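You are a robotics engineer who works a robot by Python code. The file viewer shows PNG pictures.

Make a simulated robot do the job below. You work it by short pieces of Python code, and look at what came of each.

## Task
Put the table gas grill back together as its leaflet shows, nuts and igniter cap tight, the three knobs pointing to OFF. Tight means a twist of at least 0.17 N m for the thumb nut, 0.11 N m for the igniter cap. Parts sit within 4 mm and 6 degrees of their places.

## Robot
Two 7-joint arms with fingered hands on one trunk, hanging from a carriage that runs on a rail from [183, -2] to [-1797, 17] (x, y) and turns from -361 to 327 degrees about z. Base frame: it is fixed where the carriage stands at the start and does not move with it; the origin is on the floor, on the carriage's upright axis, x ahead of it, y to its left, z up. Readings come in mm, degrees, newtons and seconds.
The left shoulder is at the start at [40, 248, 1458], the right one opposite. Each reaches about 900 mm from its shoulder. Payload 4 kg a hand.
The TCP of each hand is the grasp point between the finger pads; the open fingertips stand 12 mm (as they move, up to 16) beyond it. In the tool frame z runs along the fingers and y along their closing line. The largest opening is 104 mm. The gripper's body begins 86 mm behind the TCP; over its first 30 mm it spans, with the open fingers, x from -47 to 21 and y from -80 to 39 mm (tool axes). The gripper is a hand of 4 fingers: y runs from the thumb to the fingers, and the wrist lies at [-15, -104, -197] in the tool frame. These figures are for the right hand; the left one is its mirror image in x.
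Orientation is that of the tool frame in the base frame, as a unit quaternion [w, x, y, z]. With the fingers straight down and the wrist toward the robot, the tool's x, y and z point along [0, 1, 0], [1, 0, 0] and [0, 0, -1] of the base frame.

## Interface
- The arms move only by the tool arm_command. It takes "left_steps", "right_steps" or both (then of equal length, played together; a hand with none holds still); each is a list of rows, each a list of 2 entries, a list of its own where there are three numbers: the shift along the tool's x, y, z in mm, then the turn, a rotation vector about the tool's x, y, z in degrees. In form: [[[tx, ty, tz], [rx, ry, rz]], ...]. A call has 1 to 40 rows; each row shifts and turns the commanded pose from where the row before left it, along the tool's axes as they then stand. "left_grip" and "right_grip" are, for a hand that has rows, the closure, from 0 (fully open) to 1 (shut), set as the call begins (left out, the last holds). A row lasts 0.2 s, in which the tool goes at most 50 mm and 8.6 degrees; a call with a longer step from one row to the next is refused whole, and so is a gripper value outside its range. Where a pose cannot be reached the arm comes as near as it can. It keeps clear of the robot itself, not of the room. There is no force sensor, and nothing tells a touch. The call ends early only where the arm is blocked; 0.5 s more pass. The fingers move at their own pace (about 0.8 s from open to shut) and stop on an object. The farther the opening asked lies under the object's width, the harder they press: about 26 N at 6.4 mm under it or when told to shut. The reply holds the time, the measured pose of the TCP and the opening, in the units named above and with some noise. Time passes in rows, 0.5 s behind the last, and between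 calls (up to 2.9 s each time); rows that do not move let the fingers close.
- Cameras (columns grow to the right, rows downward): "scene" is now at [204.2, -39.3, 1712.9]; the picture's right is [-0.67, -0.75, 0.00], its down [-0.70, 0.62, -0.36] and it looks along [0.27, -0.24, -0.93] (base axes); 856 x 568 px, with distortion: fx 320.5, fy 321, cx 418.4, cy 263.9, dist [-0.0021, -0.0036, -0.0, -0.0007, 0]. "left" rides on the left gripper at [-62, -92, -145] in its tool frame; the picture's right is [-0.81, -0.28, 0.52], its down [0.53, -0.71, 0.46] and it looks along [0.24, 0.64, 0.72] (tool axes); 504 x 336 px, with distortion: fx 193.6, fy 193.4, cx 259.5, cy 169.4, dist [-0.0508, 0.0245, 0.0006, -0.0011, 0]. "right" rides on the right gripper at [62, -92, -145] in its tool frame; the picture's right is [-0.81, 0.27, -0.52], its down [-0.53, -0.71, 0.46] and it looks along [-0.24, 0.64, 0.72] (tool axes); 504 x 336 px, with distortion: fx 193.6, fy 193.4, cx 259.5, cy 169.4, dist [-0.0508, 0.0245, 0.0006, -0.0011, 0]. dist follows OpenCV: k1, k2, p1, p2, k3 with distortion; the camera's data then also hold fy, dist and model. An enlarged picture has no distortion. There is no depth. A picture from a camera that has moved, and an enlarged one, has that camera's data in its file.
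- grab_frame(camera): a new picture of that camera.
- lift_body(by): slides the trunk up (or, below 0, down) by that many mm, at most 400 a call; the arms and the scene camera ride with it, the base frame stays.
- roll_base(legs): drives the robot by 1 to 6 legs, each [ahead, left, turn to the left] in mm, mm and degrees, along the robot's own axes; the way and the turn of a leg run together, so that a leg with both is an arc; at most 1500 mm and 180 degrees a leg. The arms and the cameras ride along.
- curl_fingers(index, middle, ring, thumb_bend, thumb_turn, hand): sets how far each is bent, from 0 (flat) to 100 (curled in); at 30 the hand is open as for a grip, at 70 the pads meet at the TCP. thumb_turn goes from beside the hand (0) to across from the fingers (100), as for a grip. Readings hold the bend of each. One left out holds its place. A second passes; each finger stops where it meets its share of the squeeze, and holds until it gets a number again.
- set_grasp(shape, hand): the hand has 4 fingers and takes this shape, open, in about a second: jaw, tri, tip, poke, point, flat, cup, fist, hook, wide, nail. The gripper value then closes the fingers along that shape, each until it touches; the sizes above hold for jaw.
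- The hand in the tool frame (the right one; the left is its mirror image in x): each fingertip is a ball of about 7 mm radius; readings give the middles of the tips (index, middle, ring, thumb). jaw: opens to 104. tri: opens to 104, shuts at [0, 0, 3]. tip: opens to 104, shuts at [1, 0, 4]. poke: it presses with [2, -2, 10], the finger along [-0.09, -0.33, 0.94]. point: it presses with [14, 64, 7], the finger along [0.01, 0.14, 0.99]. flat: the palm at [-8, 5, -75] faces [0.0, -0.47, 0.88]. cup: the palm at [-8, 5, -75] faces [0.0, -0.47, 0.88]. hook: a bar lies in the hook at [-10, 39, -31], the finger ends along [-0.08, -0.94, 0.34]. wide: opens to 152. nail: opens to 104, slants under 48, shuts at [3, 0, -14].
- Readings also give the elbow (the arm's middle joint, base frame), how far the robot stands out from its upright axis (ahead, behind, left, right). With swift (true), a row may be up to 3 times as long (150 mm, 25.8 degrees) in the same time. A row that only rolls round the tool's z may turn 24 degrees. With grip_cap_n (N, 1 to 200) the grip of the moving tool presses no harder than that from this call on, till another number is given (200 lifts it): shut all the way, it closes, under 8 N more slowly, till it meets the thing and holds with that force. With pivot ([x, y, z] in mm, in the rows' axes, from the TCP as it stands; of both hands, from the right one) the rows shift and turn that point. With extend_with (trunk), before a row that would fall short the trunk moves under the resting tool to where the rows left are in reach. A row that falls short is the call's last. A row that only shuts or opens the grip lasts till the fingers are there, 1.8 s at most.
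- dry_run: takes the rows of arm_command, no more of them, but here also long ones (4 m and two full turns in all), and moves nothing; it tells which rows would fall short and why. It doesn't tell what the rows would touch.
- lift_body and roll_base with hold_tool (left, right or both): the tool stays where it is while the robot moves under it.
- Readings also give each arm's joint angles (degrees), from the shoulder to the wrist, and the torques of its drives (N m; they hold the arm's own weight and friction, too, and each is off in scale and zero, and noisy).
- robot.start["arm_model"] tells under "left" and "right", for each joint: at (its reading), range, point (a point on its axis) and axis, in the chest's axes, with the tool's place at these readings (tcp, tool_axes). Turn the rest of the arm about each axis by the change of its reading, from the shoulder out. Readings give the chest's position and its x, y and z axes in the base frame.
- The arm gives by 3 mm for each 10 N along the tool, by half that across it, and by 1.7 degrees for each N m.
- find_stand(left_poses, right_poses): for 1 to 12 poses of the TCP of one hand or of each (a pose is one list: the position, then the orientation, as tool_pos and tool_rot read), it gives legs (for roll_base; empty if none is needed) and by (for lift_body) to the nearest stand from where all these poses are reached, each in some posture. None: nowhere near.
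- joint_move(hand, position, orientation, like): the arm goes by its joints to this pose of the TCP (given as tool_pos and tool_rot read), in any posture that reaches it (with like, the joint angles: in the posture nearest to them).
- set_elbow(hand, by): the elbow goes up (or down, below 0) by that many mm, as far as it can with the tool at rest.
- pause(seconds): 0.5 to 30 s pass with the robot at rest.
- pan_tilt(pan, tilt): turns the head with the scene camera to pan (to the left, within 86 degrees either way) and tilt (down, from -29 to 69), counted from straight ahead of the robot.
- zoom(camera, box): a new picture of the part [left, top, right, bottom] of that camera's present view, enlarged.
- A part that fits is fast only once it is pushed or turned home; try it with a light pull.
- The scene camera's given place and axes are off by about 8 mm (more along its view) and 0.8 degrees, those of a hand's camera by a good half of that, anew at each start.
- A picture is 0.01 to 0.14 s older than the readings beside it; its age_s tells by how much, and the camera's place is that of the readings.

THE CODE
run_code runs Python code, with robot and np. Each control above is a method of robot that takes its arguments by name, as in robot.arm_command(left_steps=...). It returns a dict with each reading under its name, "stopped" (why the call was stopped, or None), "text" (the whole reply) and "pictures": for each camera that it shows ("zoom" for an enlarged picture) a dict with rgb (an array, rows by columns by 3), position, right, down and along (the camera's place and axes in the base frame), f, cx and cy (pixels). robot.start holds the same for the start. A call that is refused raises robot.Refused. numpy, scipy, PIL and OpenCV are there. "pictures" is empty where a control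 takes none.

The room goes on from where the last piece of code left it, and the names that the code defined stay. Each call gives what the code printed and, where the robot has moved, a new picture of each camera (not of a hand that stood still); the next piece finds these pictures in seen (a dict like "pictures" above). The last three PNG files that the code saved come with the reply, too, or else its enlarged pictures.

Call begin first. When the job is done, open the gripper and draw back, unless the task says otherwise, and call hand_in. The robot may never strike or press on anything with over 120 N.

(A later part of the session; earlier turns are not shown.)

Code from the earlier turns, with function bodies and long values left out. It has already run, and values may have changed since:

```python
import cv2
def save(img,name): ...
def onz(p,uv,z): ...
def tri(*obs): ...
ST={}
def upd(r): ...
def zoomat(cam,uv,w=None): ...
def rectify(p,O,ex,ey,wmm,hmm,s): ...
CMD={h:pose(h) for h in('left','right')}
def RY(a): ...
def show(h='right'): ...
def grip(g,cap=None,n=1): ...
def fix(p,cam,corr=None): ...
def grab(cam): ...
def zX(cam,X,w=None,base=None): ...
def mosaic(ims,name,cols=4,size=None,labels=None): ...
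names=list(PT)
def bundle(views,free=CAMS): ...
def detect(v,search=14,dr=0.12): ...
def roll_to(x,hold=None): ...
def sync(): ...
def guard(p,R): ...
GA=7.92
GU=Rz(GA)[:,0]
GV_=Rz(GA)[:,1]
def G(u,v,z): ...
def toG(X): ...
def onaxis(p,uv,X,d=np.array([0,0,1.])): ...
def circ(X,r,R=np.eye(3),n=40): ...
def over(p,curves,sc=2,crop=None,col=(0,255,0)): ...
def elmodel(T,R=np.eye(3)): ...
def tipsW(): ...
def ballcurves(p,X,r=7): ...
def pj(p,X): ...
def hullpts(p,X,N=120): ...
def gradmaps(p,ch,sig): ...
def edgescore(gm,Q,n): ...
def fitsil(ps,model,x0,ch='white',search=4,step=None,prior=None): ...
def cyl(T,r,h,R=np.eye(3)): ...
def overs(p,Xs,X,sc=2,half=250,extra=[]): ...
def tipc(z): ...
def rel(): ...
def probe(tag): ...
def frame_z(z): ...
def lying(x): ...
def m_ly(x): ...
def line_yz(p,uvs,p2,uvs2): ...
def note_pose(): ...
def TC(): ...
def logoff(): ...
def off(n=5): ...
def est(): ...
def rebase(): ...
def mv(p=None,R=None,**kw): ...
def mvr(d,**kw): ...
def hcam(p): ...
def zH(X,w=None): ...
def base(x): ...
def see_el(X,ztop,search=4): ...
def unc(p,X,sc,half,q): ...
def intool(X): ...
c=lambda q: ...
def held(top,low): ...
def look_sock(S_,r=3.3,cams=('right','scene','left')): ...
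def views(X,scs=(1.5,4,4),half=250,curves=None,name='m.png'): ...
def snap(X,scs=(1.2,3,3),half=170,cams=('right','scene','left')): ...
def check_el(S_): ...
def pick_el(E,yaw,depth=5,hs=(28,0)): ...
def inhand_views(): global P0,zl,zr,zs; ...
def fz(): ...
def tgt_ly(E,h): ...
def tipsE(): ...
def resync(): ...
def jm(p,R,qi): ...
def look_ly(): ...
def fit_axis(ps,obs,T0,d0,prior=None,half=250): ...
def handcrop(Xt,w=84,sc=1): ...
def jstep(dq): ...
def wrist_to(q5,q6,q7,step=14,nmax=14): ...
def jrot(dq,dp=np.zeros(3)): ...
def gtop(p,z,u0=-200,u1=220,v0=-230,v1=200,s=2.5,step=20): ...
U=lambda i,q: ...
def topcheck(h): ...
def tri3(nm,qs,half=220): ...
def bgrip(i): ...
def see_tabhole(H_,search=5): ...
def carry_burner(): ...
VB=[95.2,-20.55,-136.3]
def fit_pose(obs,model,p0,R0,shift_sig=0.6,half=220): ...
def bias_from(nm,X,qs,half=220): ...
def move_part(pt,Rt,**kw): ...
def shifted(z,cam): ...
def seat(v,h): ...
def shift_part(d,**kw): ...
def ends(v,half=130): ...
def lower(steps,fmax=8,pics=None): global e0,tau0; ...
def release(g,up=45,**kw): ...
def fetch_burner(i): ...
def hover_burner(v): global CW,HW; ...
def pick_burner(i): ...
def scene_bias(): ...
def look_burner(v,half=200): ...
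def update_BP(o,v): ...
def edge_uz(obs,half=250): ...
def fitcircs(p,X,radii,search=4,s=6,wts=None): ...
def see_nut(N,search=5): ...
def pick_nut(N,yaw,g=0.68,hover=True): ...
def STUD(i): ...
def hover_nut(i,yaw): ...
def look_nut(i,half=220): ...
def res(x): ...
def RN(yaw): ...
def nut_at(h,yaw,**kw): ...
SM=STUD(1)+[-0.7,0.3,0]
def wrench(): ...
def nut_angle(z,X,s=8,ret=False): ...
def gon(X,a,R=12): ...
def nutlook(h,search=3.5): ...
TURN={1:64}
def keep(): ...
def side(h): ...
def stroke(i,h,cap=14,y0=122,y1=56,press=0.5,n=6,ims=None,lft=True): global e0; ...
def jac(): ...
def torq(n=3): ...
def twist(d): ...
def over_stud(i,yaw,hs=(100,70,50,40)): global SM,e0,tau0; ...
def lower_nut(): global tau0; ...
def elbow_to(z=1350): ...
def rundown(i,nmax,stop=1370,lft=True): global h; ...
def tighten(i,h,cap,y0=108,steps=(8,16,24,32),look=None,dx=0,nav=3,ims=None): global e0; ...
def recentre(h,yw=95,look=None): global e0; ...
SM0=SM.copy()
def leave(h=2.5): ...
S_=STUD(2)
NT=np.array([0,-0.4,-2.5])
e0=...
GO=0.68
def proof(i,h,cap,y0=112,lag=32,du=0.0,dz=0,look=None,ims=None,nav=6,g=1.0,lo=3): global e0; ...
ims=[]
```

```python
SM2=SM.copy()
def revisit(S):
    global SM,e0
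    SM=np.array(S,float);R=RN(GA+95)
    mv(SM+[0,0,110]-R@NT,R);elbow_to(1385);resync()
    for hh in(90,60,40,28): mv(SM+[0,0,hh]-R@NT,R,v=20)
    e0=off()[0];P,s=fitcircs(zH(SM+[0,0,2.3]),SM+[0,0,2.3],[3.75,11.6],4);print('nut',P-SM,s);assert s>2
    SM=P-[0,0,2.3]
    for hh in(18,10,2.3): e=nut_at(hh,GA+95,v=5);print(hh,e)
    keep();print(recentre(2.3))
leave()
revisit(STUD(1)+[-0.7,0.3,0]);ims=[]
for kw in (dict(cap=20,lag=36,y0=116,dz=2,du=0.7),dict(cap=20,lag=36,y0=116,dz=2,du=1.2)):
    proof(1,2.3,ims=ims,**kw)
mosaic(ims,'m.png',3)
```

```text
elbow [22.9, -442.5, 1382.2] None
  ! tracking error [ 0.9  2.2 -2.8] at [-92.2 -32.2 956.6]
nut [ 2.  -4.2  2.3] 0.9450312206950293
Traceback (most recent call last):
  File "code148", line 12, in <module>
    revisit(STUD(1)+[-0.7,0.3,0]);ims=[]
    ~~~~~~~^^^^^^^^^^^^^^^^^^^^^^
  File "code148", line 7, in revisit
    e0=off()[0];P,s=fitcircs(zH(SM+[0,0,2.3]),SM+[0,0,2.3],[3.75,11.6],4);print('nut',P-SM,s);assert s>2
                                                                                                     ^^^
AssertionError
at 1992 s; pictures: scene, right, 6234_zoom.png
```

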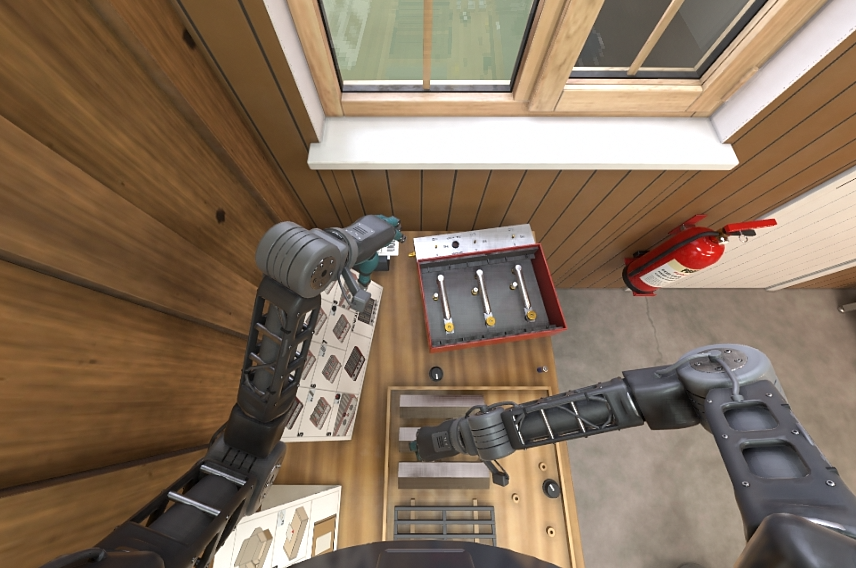

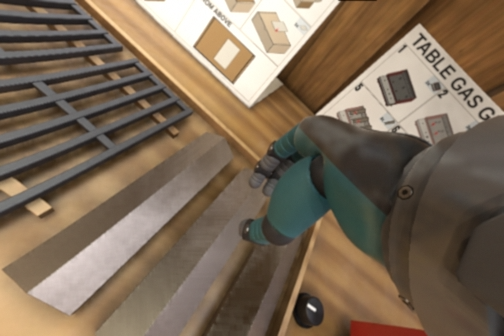

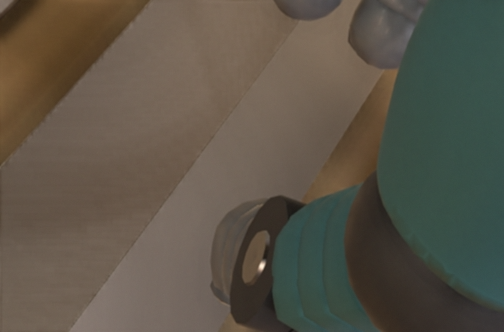

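```python
mvr([0,0,105],v=25)
import types
g=globals();used={}
for n,f in list(g.items()):
    if isinstance(f,types.FunctionType) and f.__globals__ is g:
        def names(c):
            s=set(c.co_names)
            for k_ in c.co_consts:
                if isinstance(k_,types.CodeType): s|=names(k_)
            return s
        for m in names(f.__code__):
            if m in g and not isinstance(g[m],(types.FunctionType,types.ModuleType,type)): used.setdefault(m,[]).append(n)
for m,v in used.items(): print(m,repr(g[m])[:70].replace('\n',' '),v[:6])
```

```text
zl {'position': array([-182.7,   81.8, 1404. ]), 'right': array([-0.7, -0 ['c', 'inhand_views']
P0 array([ 306.3, -274.5,  943.4]) ['c', 'inhand_views', 'fit_axis', 'U']
T [[12.87, 4.31, 6.28, 3.53, 0.68, -0.22, 0.14], [12.95, 4.13, 5.88, 3.1 ['camR', 'rows_between', 'fk', 'cost', 'err', 'ik']
ST {'stopped': None, 'time': 1993.6, 'left_tool_pos': [241.2, 71.1, 1261. ['upd', 'pose', 'fk', 'go', 'show', 'collect']
robot <__main__.Robot object at 0x7fd7501bc980> ['zoomat', 'act', 'go', 'rel', 'zoomX', 'grab']
RD array([[ 0.,  1.,  0.],        [ 1.,  0.,  0.],        [ 0.,  0., -1.] ['RY']
AM {'left': {'at': [29.43, 5.02, -53.51, 111.62, -3.2, -103.08, 52.89], ' ['fk']
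q0 array([ 18.1,  12.8, -37. , 126.2,   8.5, -97.3,  24.4]) ['cost']
CAMT {'left': (array([ -62.,  -92., -145.]), array([[-0.8,  0.5,  0.2],     ['cost', 'aimpose', 'note_pose', 'TC']
C0 (array([0., 0., 0.]), array([[1., 0., 0.],        [0., 1., 0.],        ['cost']
r_ np.float64(3.2724999999999995) ['cost', 'ik', 'bundle', 'roll_to', 'hullpts', 'fitsil']
CMD {'left': (array([ -26.2,  -42.1, 1252.1]), array([[ 0.,  1.,  0.],     ['go', 'err', 'roll_to', 'sync', 'mv', 'logoff']
RG array([[ -66.,  170.],        [ -23.,  147.],        [-147.,  147.],   ['ik']
x array([ 258.5, -173.4, 1037.7,   -1.1,    1.7,    0.2,   12. ,   -0.8, ['ik', 'bundle', 'fitsil', 'fit_axis', 'fit_pose']
CORR {'scene': array([-1. , -0. ,  8.4,  0.8, -0.3, -0.1]), 'left': array([ ['fix', 'bundle']
VIEWS [{'cam': 'scene', 'n': 'ring0', 'p': {'position': array([-263.9,    2. ['collect']
PT {'ring0': array([ -89.8, -229.1,  880.6]), 'nut1': array([-132.6, -195 ['collect', 'detect', 'bundle', 'probe', 'scene_bias']
RAD {'cap': 7.5, 'ring0': 7.3, 'nut1': 3.3, 'nut2': 3.3, 'nut3': 3.3, 'rin ['detect']
CAMS ['scene', 'left', 'right'] ['bundle']
OFFS [(array([ 0.6, -1.4,  1.4]), array([ 0., -0., -0.])), (array([-0.5,  0 ['mv', 'logoff', 'off', 'rebase', 'base', 'pick_el']
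GU array([1. , 0.1, 0. ]) ['G', 'toG', 'gtop', 'edge_uz']
GO 0.68 ['G', 'toG', 'proof']
GV_ array([-0.1,  1. ,  0. ]) ['G', 'toG', 'gtop']
CH {'white': <function <lambda> at 0x7fd73d2f4360>, 'dark': <function <la ['gradmaps']
RELS [(array([  63. ,  -91.2, -143.9]), array([-0.,  0., -0.])), (array([   ['note_pose', 'TC']
PCT array([0.2, 2.8, 3. ]) ['pick_el']
HP array([-8.5, -0.4, 22.1]) ['look_sock']
hd array([-0.6, -0. ,  0.8]) ['look_sock']
HT array([ 9.3,  1. , -0.1]) ['look_sock']
zr {'position': array([ 203.7, -229.8, 1105.9]), 'right': array([ 0.4, -0 ['inhand_views']
zs [{'position': array([ 104.5, -255.8, 1081.1]), 'right': array([ 0.9, - ['inhand_views']
tau0 array([13.6,  5.4,  5.8,  2.2,  0.6, -0.6,  0.1]) ['fz', 'wrench', 'lower_nut']
a_ array([0.9, 0.3, 0. ]) ['tgt_ly']
PCP array([ 0.3, -0.1,  3.7]) ['tgt_ly']
RP array([[-0.6, -0.3,  0.7],        [-0.2,  0.9,  0.2],        [-0.7,  0 ['tgt_ly']
FL 867.4 ['look_ly']
EL0 array([ -37.3, -279.4,  872.9]) ['look_ly']
EH np.float64(18.899447061594287) ['look_ly']
ps [({'position': array([ 223. , -196.8, 1094.8]), 'right': array([-0.8,  ['U']
S_ array([ 214.6, -308.2,  930.4]) ['topcheck']
BIAS {'right': array([1.1, 0.6, 0. ]), 'scene': array([-0.3,  0. ,  0. ]),  ['tri3', 'fit_pose', 'bias_from', 'shifted']
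MP {('J', 'right'): ({'position': array([ 157.1, -333. , 1177.8]), 'right ['tri3', 'fit_pose', 'bias_from', 'look_burner', 'hover_burner', 'edge_uz']
ZTUBE 882.2 ['bgrip', 'pick_burner']
BUR [(array([-447.4, -207.9,  883.6]), array([-592.1, -207.3,  893. ])), ( ['bgrip', 'pick_burner']
PCB array([0. , 1.3, 3.3]) ['pick_burner', 'fetch_burner']
GA 7.92 ['carry_burner', 'hover_burner', 'stroke', 'tighten', 'rundown', 'recentre']
CI ['right', 'scene', 'left'] ['fit_pose', 'bias_from']
BP [array([ 356.8, -288.4,  918.6]), array([[-1. ,  0.1,  0. ],        [- ['move_part', 'look_burner', 'shift_part', 'lower', 'update_BP']
BM {'hole': [143.7, 0, 0], 'eL': [159.5, 11, 0], 'eR': [159.5, -11, 0], ' ['look_burner']
e0 array([-0.4,  1.3, -1.2]) ['lower', 'release', 'over_stud', 'nut_at', 'keep', 'stroke']
HW array([ 216.7, -307.2,  992.2]) ['hover_burner']
CW array([ 358.6, -286.7,  993.2]) ['hover_burner']
PCN array([0. , 1.6, 3.3]) ['pick_nut']
VB [95.2, -20.55, -136.3] ['STUD']
NT array([ 0. , -0.4, -2.5]) ['hover_nut', 'look_nut', 'over_stud', 'nut_at', 'lower_nut', 'proof']
th array([0. , 0.5, 1. , 1.6, 2.1, 2.6, 3.1, 3.7, 4.2, 4.7, 5.2, 5.8]) ['res']
rays [(0, 't', array([ 153.9, -140.3, 1182.9]), array([ 0.6, -0.1, -0.8])), ['res']
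RcN array([[1., 0., 0.],        [0., 1., 0.],        [0., 0., 1.]]) ['RN']
SM array([-92.1, -32.6, 931.1]) ['over_stud', 'nut_at', 'nutlook', 'stroke', 'side', 'tighten']
TURN {1: np.float64(1522.7444408033446), 0: np.float64(1534.4684763407304), ['stroke', 'tighten', 'rundown', 'proof']
YW 127.92 ['lower_nut']
h 2.8 ['rundown']
at 1994 s; pictures: scene, right
```

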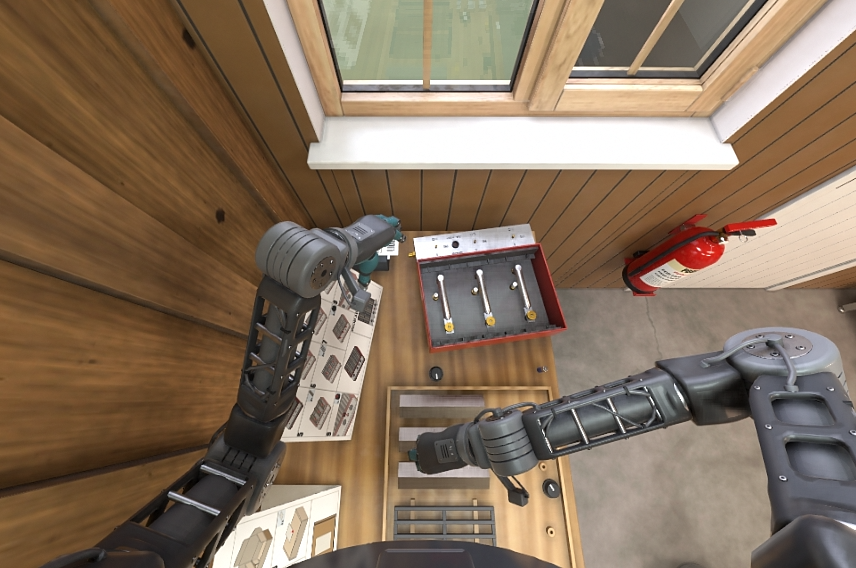

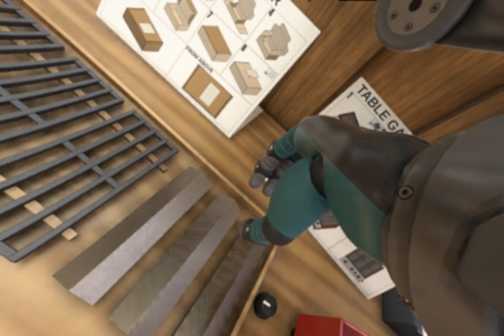

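```python
GOPEN=0.68
GO=S_-(-95.8*GU+VB[2]*GV_)-[0,0,930.4];print(GO,STUD(1));assert np.linalg.norm(GO-[290.7,-160,0])<0.3
def proof(i,h,cap,y0=112,lag=32,du=0.0,dz=0,look=None,ims=None,nav=6,g=1.0,lo=3):
    global e0
    look=look or nutlook
    nut_at(h,GA+y0+4,w=6);ea=nut_at(h,GA+y0);keep();P,a0,q,im=look(h)
    d=P-SM-[0,0,h]-[-0.2,0.5,0];e0=e0-0.5*d+0.2*ea*[1,1,2];nut_at(h,GA+y0)
    grip(g,cap=cap,n=4);op0=ST['right_opening'];es=e0.copy()
    for s in np.linspace(0,lag,4)[1:]:
        e0=es+RY(GA+y0-s)[:,0]*du*s/lag;nut_at(h-dz,GA+y0-s,w=4)
    T1=torq(nav);op=ST['right_opening'];ft=np.array(ST['right_fingertips'])[[0,1,3]];keep()
    if ims is not None: ims.append(handcrop(NT,70,0.75))
    grip(GOPEN,n=3);T0=torq(nav);W=twist(T1-T0);keep();e0=es;nut_at(h,GA+y0-lag);keep();_,a,q,im=look(h)
    t=(a0-a+lo)%30-lo;TURN[i]=TURN.get(i,0)+t;Fx=-W[:3]@CMD['right'][1][:,0]
    print('off',d[:2],'op',op0,op,'dT567',np.round(T1-T0,2)[4:].tolist(),'F',W[:3],'Mraw %.2f Mcorr %.2f'%(-W[5],-W[5]-0.017*Fx),'turned %.1f total %.0f'%(t,TURN[i]),ft.round().astype(int).tolist())
    return t
revisit(STUD(1)+[-0.7,0.3,0]);ims=[]
for kw in (dict(cap=20,lag=36,y0=116,dz=2,du=0.7),dict(cap=20,lag=36,y0=116,dz=2,du=1.2)):
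    proof(1,2.3,ims=ims,**kw)
mosaic(ims,'m.png',3)
```

```text
[ 290.7 -160.     0. ] [ 198.6 -193.6  930.4]
elbow [-13.0, -483.5, 1395.9] None
nut [0.8 1.1 2.3] 3.422013787222996
18 [ 0.5  0.7 -1.7]
10 [ 0.1 -0.2 -1.3]
2.3 [-0.4  1.1 -1.3]
[ 0.  -0.4 -0. ]
off [-1.  -1.3] op 14.4 12.5 dT567 [-0.01, -0.0, 0.25] F [-1.   0.5 -4.2] Mraw 0.31 Mcorr 0.33 turned -0.2 total 1523 [[9, 12, 4], [-8, 13, 4], [-4, -17, 2]]
off [-0.4 -0.8] op 15.8 13.2 dT567 [-0.34, 0.53, 0.23] F [ 1.3 -0.9 -6. ] Mraw 0.44 Mcorr 0.42 turned 0.1 total 1523 [[8, 12, 4], [-10, 13, 4], [-6, -18, 2]]
at 2033 s; pictures: scene, right, m.png
```

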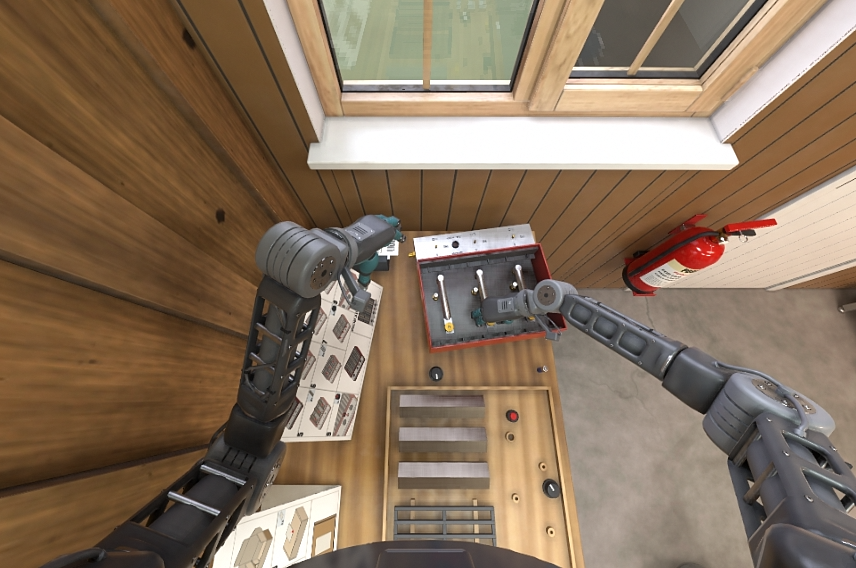

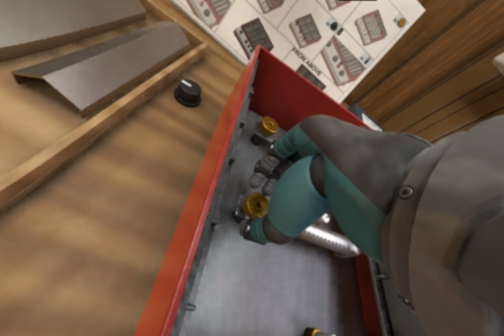

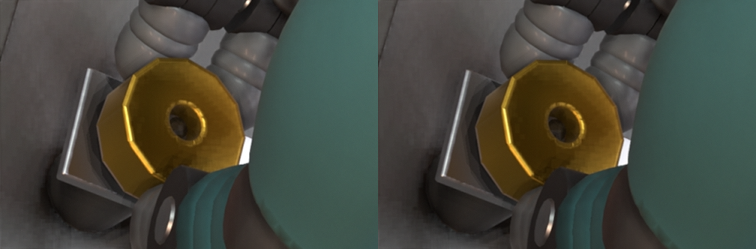

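```python
leave();revisit(SM0);ims=[]
for kw in (dict(cap=20,lag=36,y0=116,dz=1.2,du=1.0),dict(cap=20,lag=36,y0=116,dz=1.2,du=1.2)):
    proof(0,2.3,ims=ims,**kw)
mosaic(ims,'m.png',3);leave();elbow_to(1385);resync()
```

```text
nut [-0.3  1.9  2.3] 3.30371592637041
18 [ 2.4 -1.6  1.3]
10 [ 1.2 -1.1  2. ]
2.3 [ 0.7 -1.2  2.2]
[-1.3 -0.  -0. ]
off [-0.6 -0.6] op 14.5 12.9 dT567 [-0.2, 0.6, 0.11] F [ 2.4  0.8 -3.7] Mraw 0.28 Mcorr 0.24 turned 1.6 total 1536 [[9, 11, 3], [-9, 12, 4], [0, -18, 4]]
off [0.2 0.5] op 15.8 13.9 dT567 [-0.02, 1.52, 0.08] F [ 5.6  2.8 -1.7] Mraw 0.35 Mcorr 0.26 turned 0.4 total 1536 [[9, 8, 4], [-15, 13, 4], [0, -19, 4]]
at 2078 s; pictures: scene, right, m.png
```

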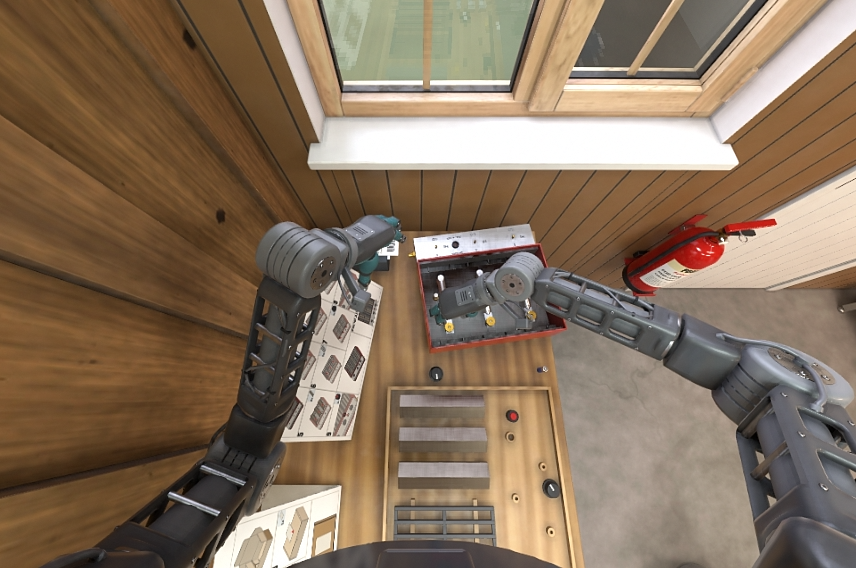

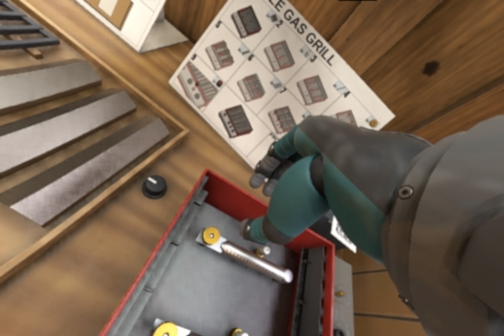

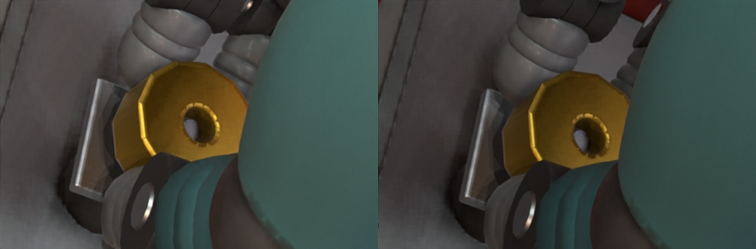

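```python
mv([120,-330,1100],RY(20))
b=grab('scene');z=zX('scene',G(-30,-20,930),190,b);save(over(z,[],1.4),'a.png')
b2=grab('right');show()
z=fix(zoomat('scene',(335,352),130),'scene');save(over(z,[],1.4),'b.png')
```

```text
t 2080.6 pos [ 120.3 -332.5 1099.7] yaw 19.8 err [ 0.3 -2.5 -0.3] [0.13, 0.19, -0.21] open 33.1 q [8.5, 89.9, -61.2, 127.5, 4.9, -25.6, 69.6] elb [-151.1, -570.6, 1533.0]
at 2081 s; pictures: scene, right, a.png, b.png
```

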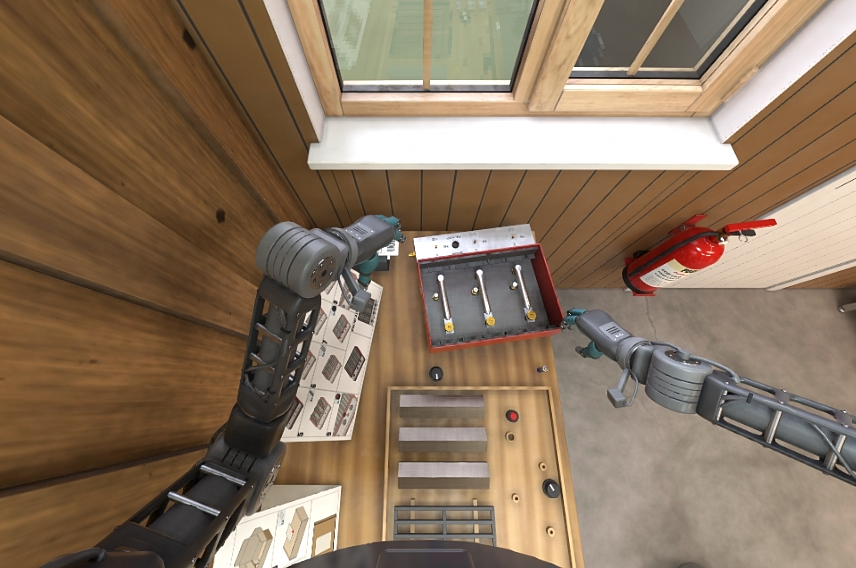

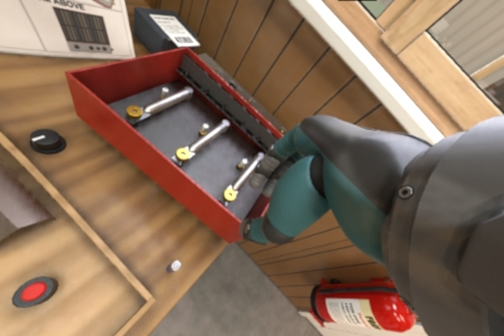

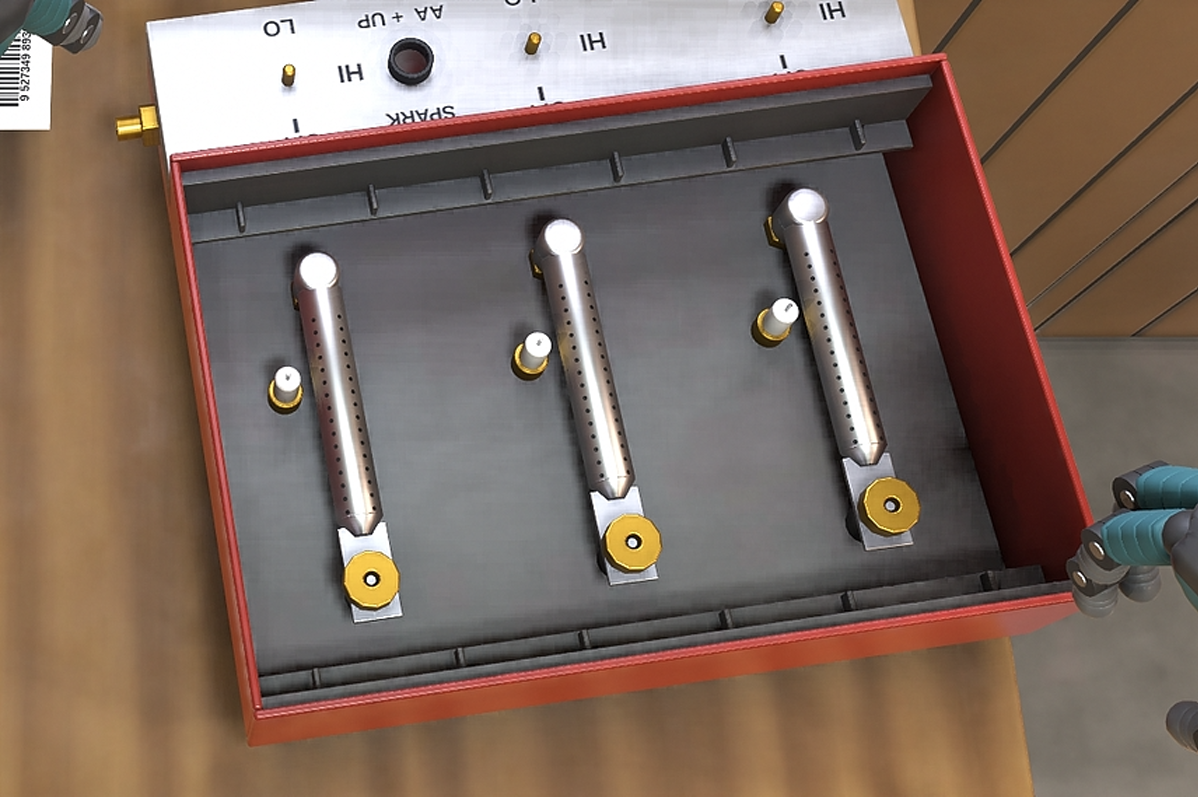

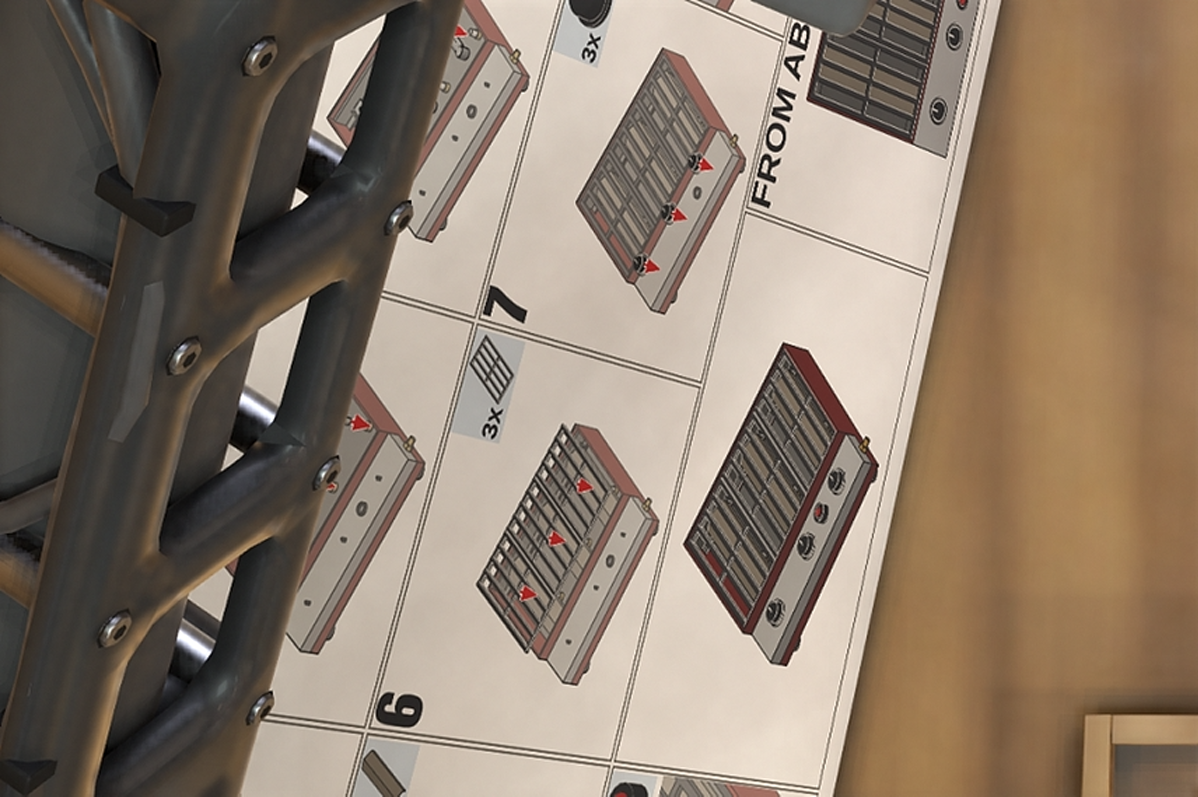

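```python
mv([170,-300,1080],RY(0));elbow_to(1400);resync()
base(-520)
mv([-110,-260,1000],RY(0));mvr([0,0,-5]);mvr([0,0,-5]);show()
Xc=np.array([-105,-60,880.])
VS={'scene':zX('scene',Xc,150),'left':zX('left',Xc,130),'right':zH(Xc,330)}
def ttop(p,z,x0=-230,x1=20,y0=-190,y1=70,s=2.6):
    im=np.ascontiguousarray(rectify(p,np.array([x1,y1,z]),np.array([0,-1.,0]),np.array([-1.,0,0]),y1-y0,x1-x0,s))
    for y in range(-400,400,20):
        if y0<y<y1: x=int((y1-y)*s);cv2.line(im,(x,0),(x,8),(0,255,0));cv2.putText(im,str(y),(x-12,20),0,.33,(0,255,0))
    for u in range(-800,400,20):
        if x0<u<x1: y=int((x1-u)*s);cv2.line(im,(0,y),(8,y),(0,255,0));cv2.putText(im,str(u),(10,y+4),0,.33,(0,255,0))
    return im
save(over(VS['scene'],[],1.5),'a.png');save(over(VS['left'],[],2.4),'b.png');save(over(VS['right'],[],2.4),'c.png')
```

```text
! tracking error [ 2.9 -1.   1.7] at [ 170. -300. 1080.]
elbow [-183.9, -533.5, 1399.8] None
base [-519.4    3.9 1559.5] hd -0.39 [526.0, 94.0, 337.0, 615.0]
t 2088.6 pos [-107.7 -258.6  990.5] yaw -0.2 err [2.3 1.4 0.5] [-0.08, -0.08, -0.16] open 33.1 q [-5.8, 45.2, -36.2, 105.4, 1.5, -46.4, 54.2] elb [-482.5, -460.7, 1318.9]
at 2089 s; pictures: scene, right, left, a.png, b.png, c.png
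```

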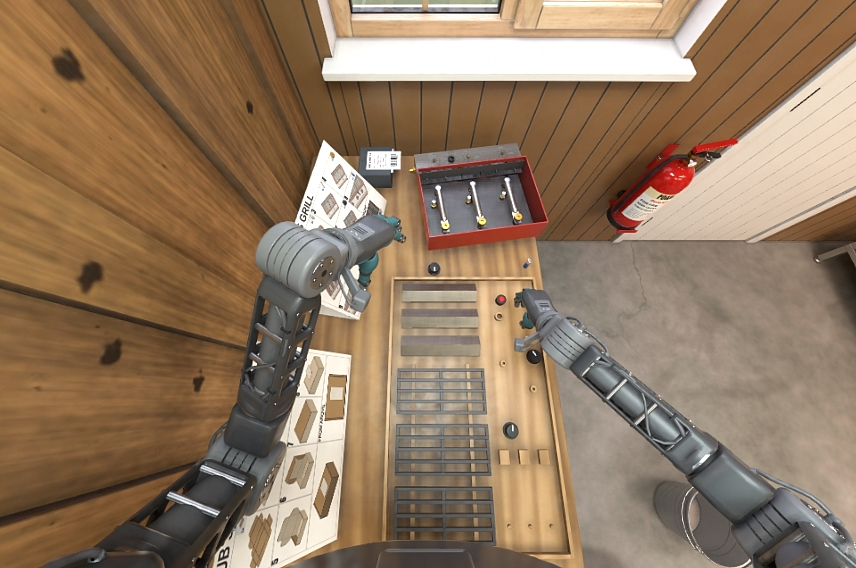

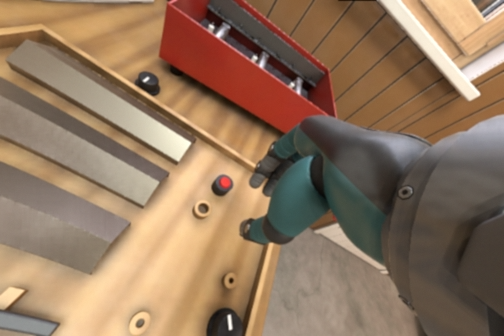

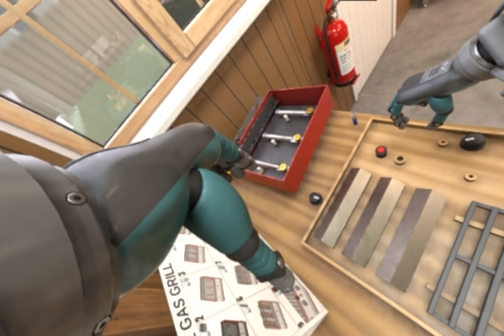

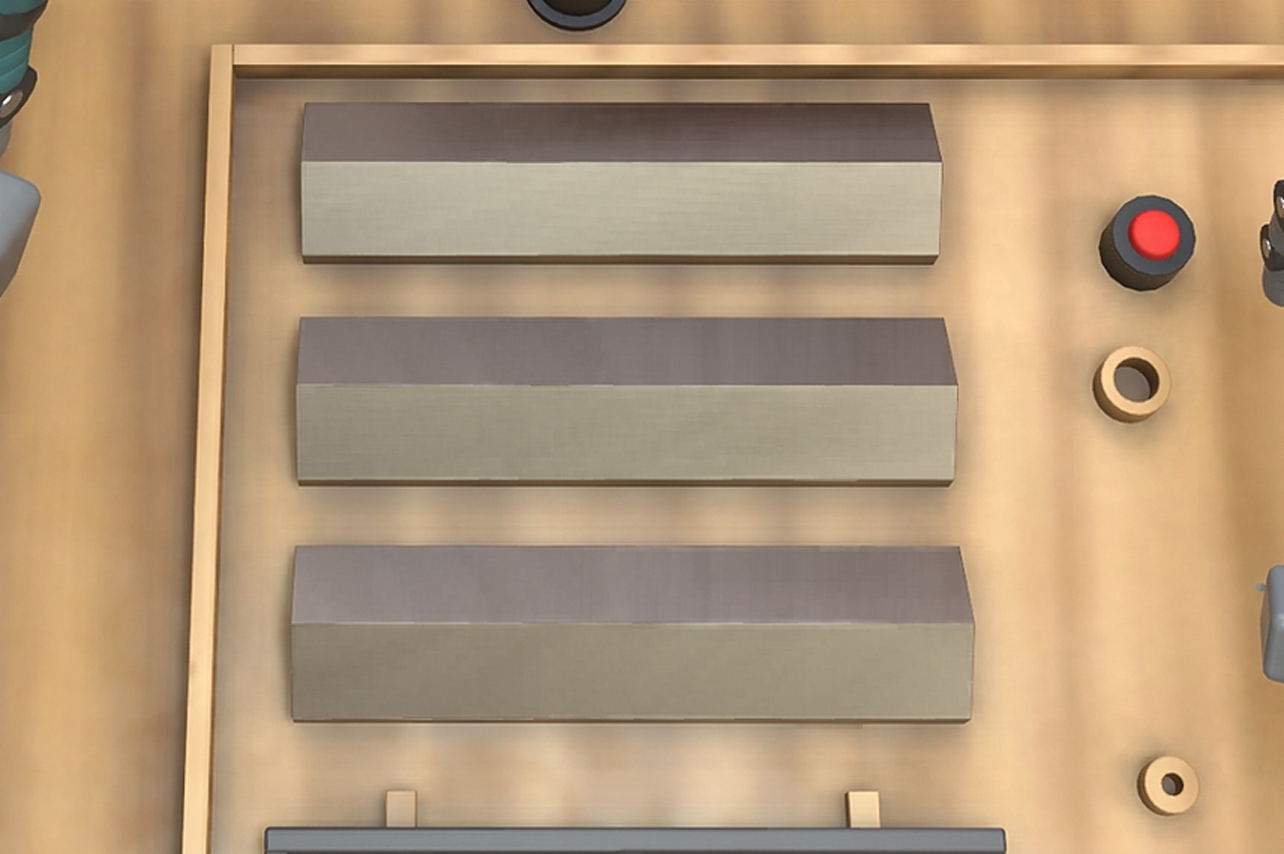

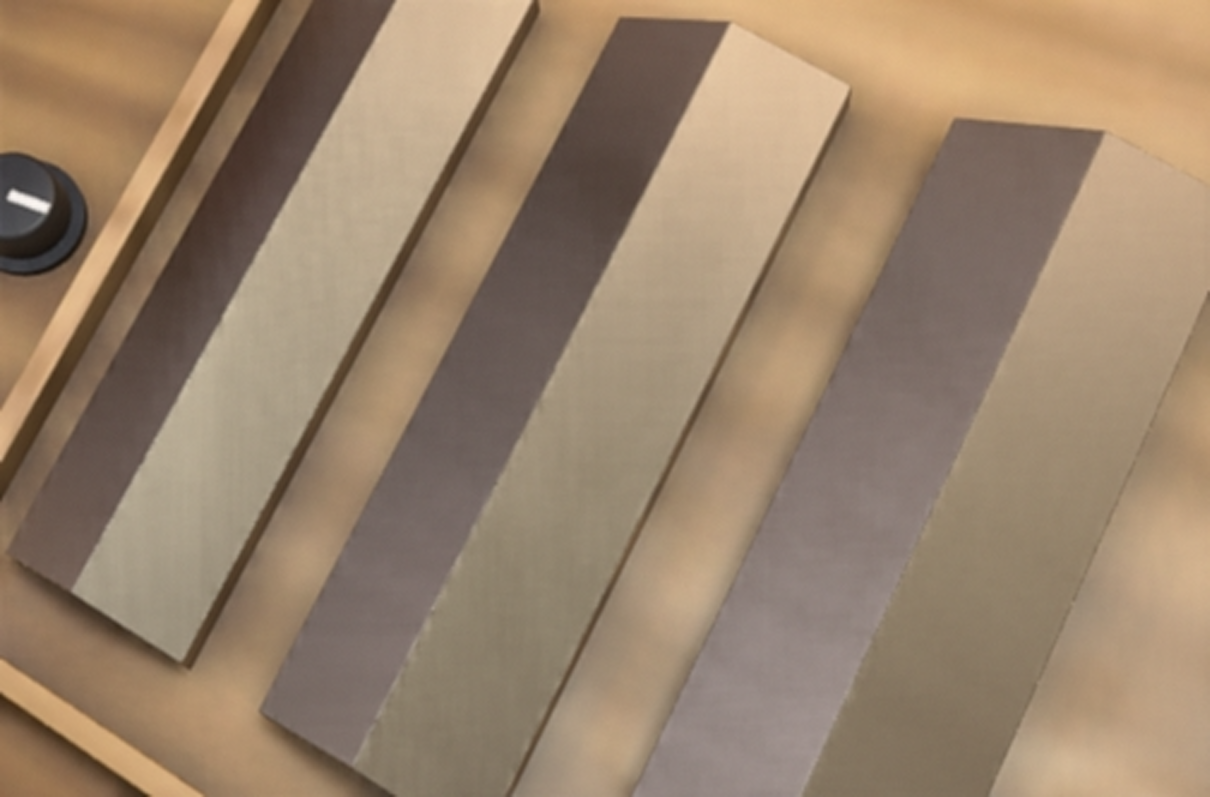

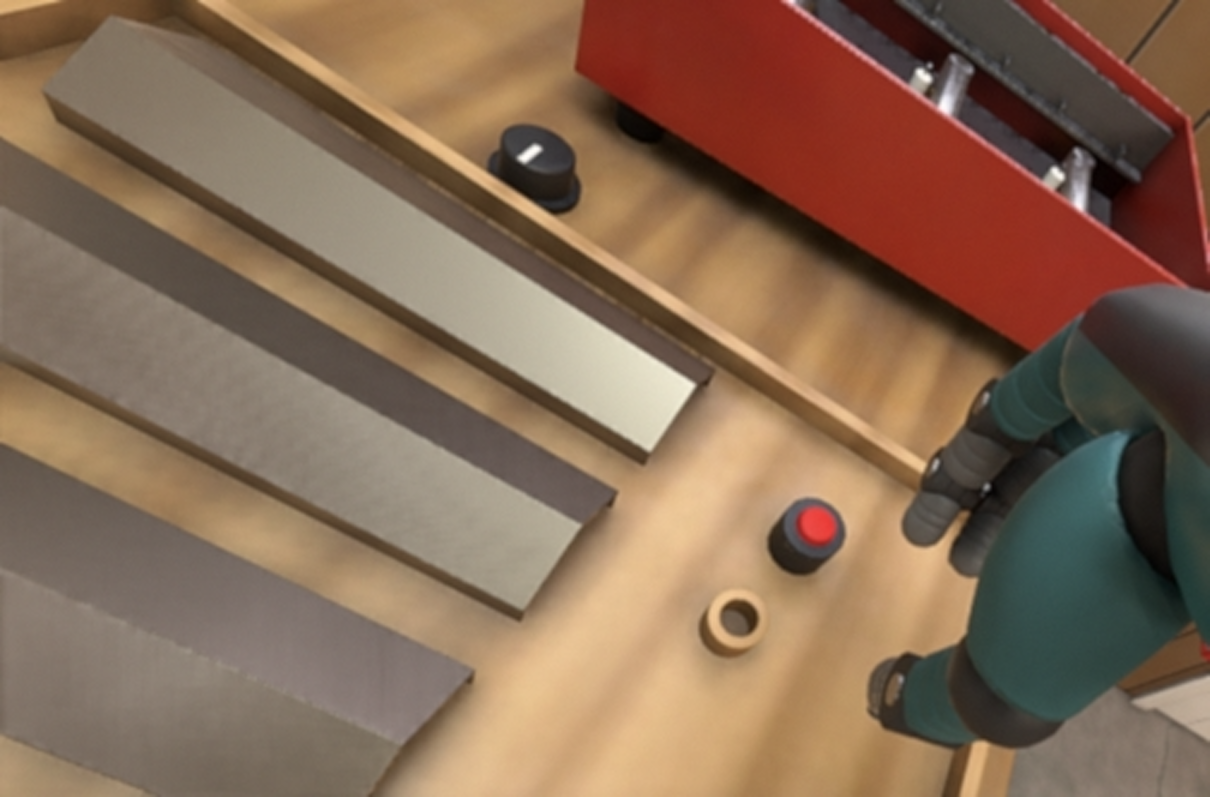

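```python
def px(q,sc): return (np.array(q,float)+.5)/sc-.5
SC={'scene':1.5,'left':2.4,'right':2.4}
pts={'A fl':dict(scene=(304,103),left=(8,553)),'A rl':dict(scene=(302,162),left=(73,592),right=(110,15)),'A bl':dict(scene=(303,255),left=(186,660),right=(43,93)),'A bl0':dict(scene=(304,264),left=(189,668),right=(53,118)),
'A fr':dict(scene=(930,104),right=(715,371)),'A rr':dict(scene=(942,162),right=(697,386)),'A br':dict(scene=(939,255),right=(648,454)),'A br0':dict(scene=(935,264),right=(644,465)),
'B fl':dict(scene=(300,317),left=(262,710)),'B rl':dict(scene=(297,385),left=(353,763)),'B fr':dict(scene=(944,318),left=(619,17),right=(617,492)),'B rr':dict(scene=(958,385),left=(730,22),right=(582,523)),'B br':dict(scene=(955,479),left=(850,88),right=(524,611)),'B br0':dict(scene=(951,486),right=(520,620)),
'C fr':dict(scene=(959,547),left=(953,118),right=(473,670)),'C rr':dict(scene=(974,623),left=(1104,130),right=(400,747))}
for n,o in pts.items():
    X,r=tri(*[(VS[c],px(q,SC[c])) for c,q in o.items()]);print(n,X,r)
for n,q,zz in (('A',[(304,103),(303,255),(930,104),(939,255)],876),('B',[(300,317),(298,479),(944,318),(955,479)],876),('C',[(295,546),(293,718),(959,547),(971,718)],876)):
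    print(n,[onz(VS['scene'],px(k,1.5),zz)[:2] for k in q])
```

```text
A fl [ 11.1  56.  876.1] [1.2 1.2]
A rl [-16.8  55.7 896.8] [0.8 1.3 0.6]
A bl [-45.   55.2 878.1] [1.1 1.6 0.6]
A bl0 [-44.8  55.9 867.6] [0.4 0.7 0.3]
A fr [   9.7 -166.1  879. ] [0.1 0.1]
A rr [ -16.8 -166.1  896.1] [0.4 0.4]
A br [ -45.2 -165.6  877.5] [0.1 0.1]
A br0 [ -45.9 -165.7  869.1] [0.2 0.2]
B fl [-71.5  55.8 896.6] [0.9 0.9]
B rl [-97.1  55.6 909. ] [0.4 0.4]
B fr [ -67.8 -165.4  878.6] [0.2 0.3 0.2]
B rr [ -95.1 -165.1  897.7] [0.2 1.  1.1]
B br [-122.9 -165.6  877.5] [0.1 0.8 0.8]
B br0 [-123.5 -165.5  870.1] [0.4 0.4]
C fr [-145.6 -165.   878.9] [0.2 0.2 0.4]
C rr [-173.4 -165.   896.6] [0.4 0.2 0.2]
A [array([12.4, 56.4]), array([-43.4,  55.9]), array([  10.7, -166.8]), array([ -44.7, -166. ])]
B [array([-65.5,  56.6]), array([-121.5,   56.5]), array([ -67.1, -166.1]), array([-122.7, -165.8])]
C [array([-143.9,   57.1]), array([-199.7,   56.9]), array([-145.4, -165.5]), array([-200.8, -165.2])]
at 2089 s; pictures: none, as the robot has not moved
```

```python
print('front wall',onz(VS['scene'],px((600,66),1.5),885),onz(VS['scene'],px((600,79),1.5),867.3),onz(VS['scene'],px((600,44),1.5),885))
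print('grate edge',onz(VS['scene'],px((600,828),1.5),885), 'strip',onz(VS['scene'],px((401,792),1.5),876),onz(VS['scene'],px((862,792),1.5),876))
print(VS['scene']['position'])
Ph=np.array([-170,-170,1150.]);d=VS['scene']['position']-Ph;xx=d/np.linalg.norm(d);yy=np.array([1.,0,0]);yy-=xx*(yy@xx);yy/=np.linalg.norm(yy);Rp=np.c_[xx,yy,np.cross(xx,yy)]
mv([-150,-230,1130],RY(0));mv(Ph,Rp);show()
def profile(s=4):
    pe,Re=est();z=zX('scene',pe-Re[:,2]*35,150)
    im=np.ascontiguousarray(rectify(z,pe+Re@[0,-90,-90],Re[:,1],Re[:,2],180,110,s))
    for y in range(-80,90,10):
        x=int((y+90)*s);ov=im.copy();cv2.line(ov,(x,0),(x,110*s),(0,255,0));im=cv2.addWeighted(ov,.35,im,.65,0);cv2.putText(im,str(y),(x-10,110*s-4),0,.33,(0,255,0))
    for zz in range(-80,20,10):
        y=int((zz+90)*s);ov=im.copy();cv2.line(ov,(0,y),(180*s,y),(0,255,0));im=cv2.addWeighted(ov,.35,im,.65,0);cv2.putText(im,str(zz),(2,y-2),0,.33,(0,255,0))
    for t in ST['right_fingertips']: cv2.circle(im,(int((t[1]+90)*s),int((t[2]+90)*s)),7*s,(255,0,255))
    return im
ims=[]
for g_ in (0.5,0.38):
    grip(g_,n=3);logoff();ims.append(profile());print(g_,ST['right_opening'],ST['right_fingertips'])
upd(robot.set_grasp(shape='jaw',hand='right'))
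for g_ in (0.5,0.38):
    grip(g_,n=4);logoff();ims.append(profile());print(g_,ST['right_opening'],ST['right_fingertips'])
mosaic(ims,'m.png',2)
```

```text
front wall [ 22.6 -49.  885. ] [ 23.8 -49.9 867.3] [ 30.9 -49.3 885. ]
grate edge [-235.2  -42.4  885. ] strip [-223.1   21.4  876. ] [-223.8 -128.1  876. ]
[-297.3    3.8 1806.1]
t 2092.6 pos [-171.4 -170.3 1151.4] yaw 3.0 err [-1.4 -0.3  1.4] [-0.07, -0.22, 0.26] open 33.1 q [-1.1, 67.4, -54.3, 105.1, 25.4, 35.1, 85.8] elb [-471.8, -533.6, 1408.5]
0.5 49.5 [[8.7, 33.1, 4.0], [-9.1, 32.8, 4.2], [-25.0, -7.5, -56.9], [-0.3, -34.0, 2.8]]
0.38 64.8 [[8.8, 39.2, 3.9], [-8.8, 39.1, 3.5], [-25.0, -7.5, -56.9], [1.1, -40.5, 2.7]]
0.5 50.9 [[6.6, 33.2, 4.2], [-11.4, 33.4, 3.6], [-26.6, 34.9, 0.1], [0.8, -33.8, 2.5]]
0.38 62.4 [[6.1, 39.5, 3.9], [-11.1, 39.9, 3.1], [-26.8, 39.8, -0.2], [-0.3, -39.9, 3.2]]
at 2100 s; pictures: scene, right, m.png
```

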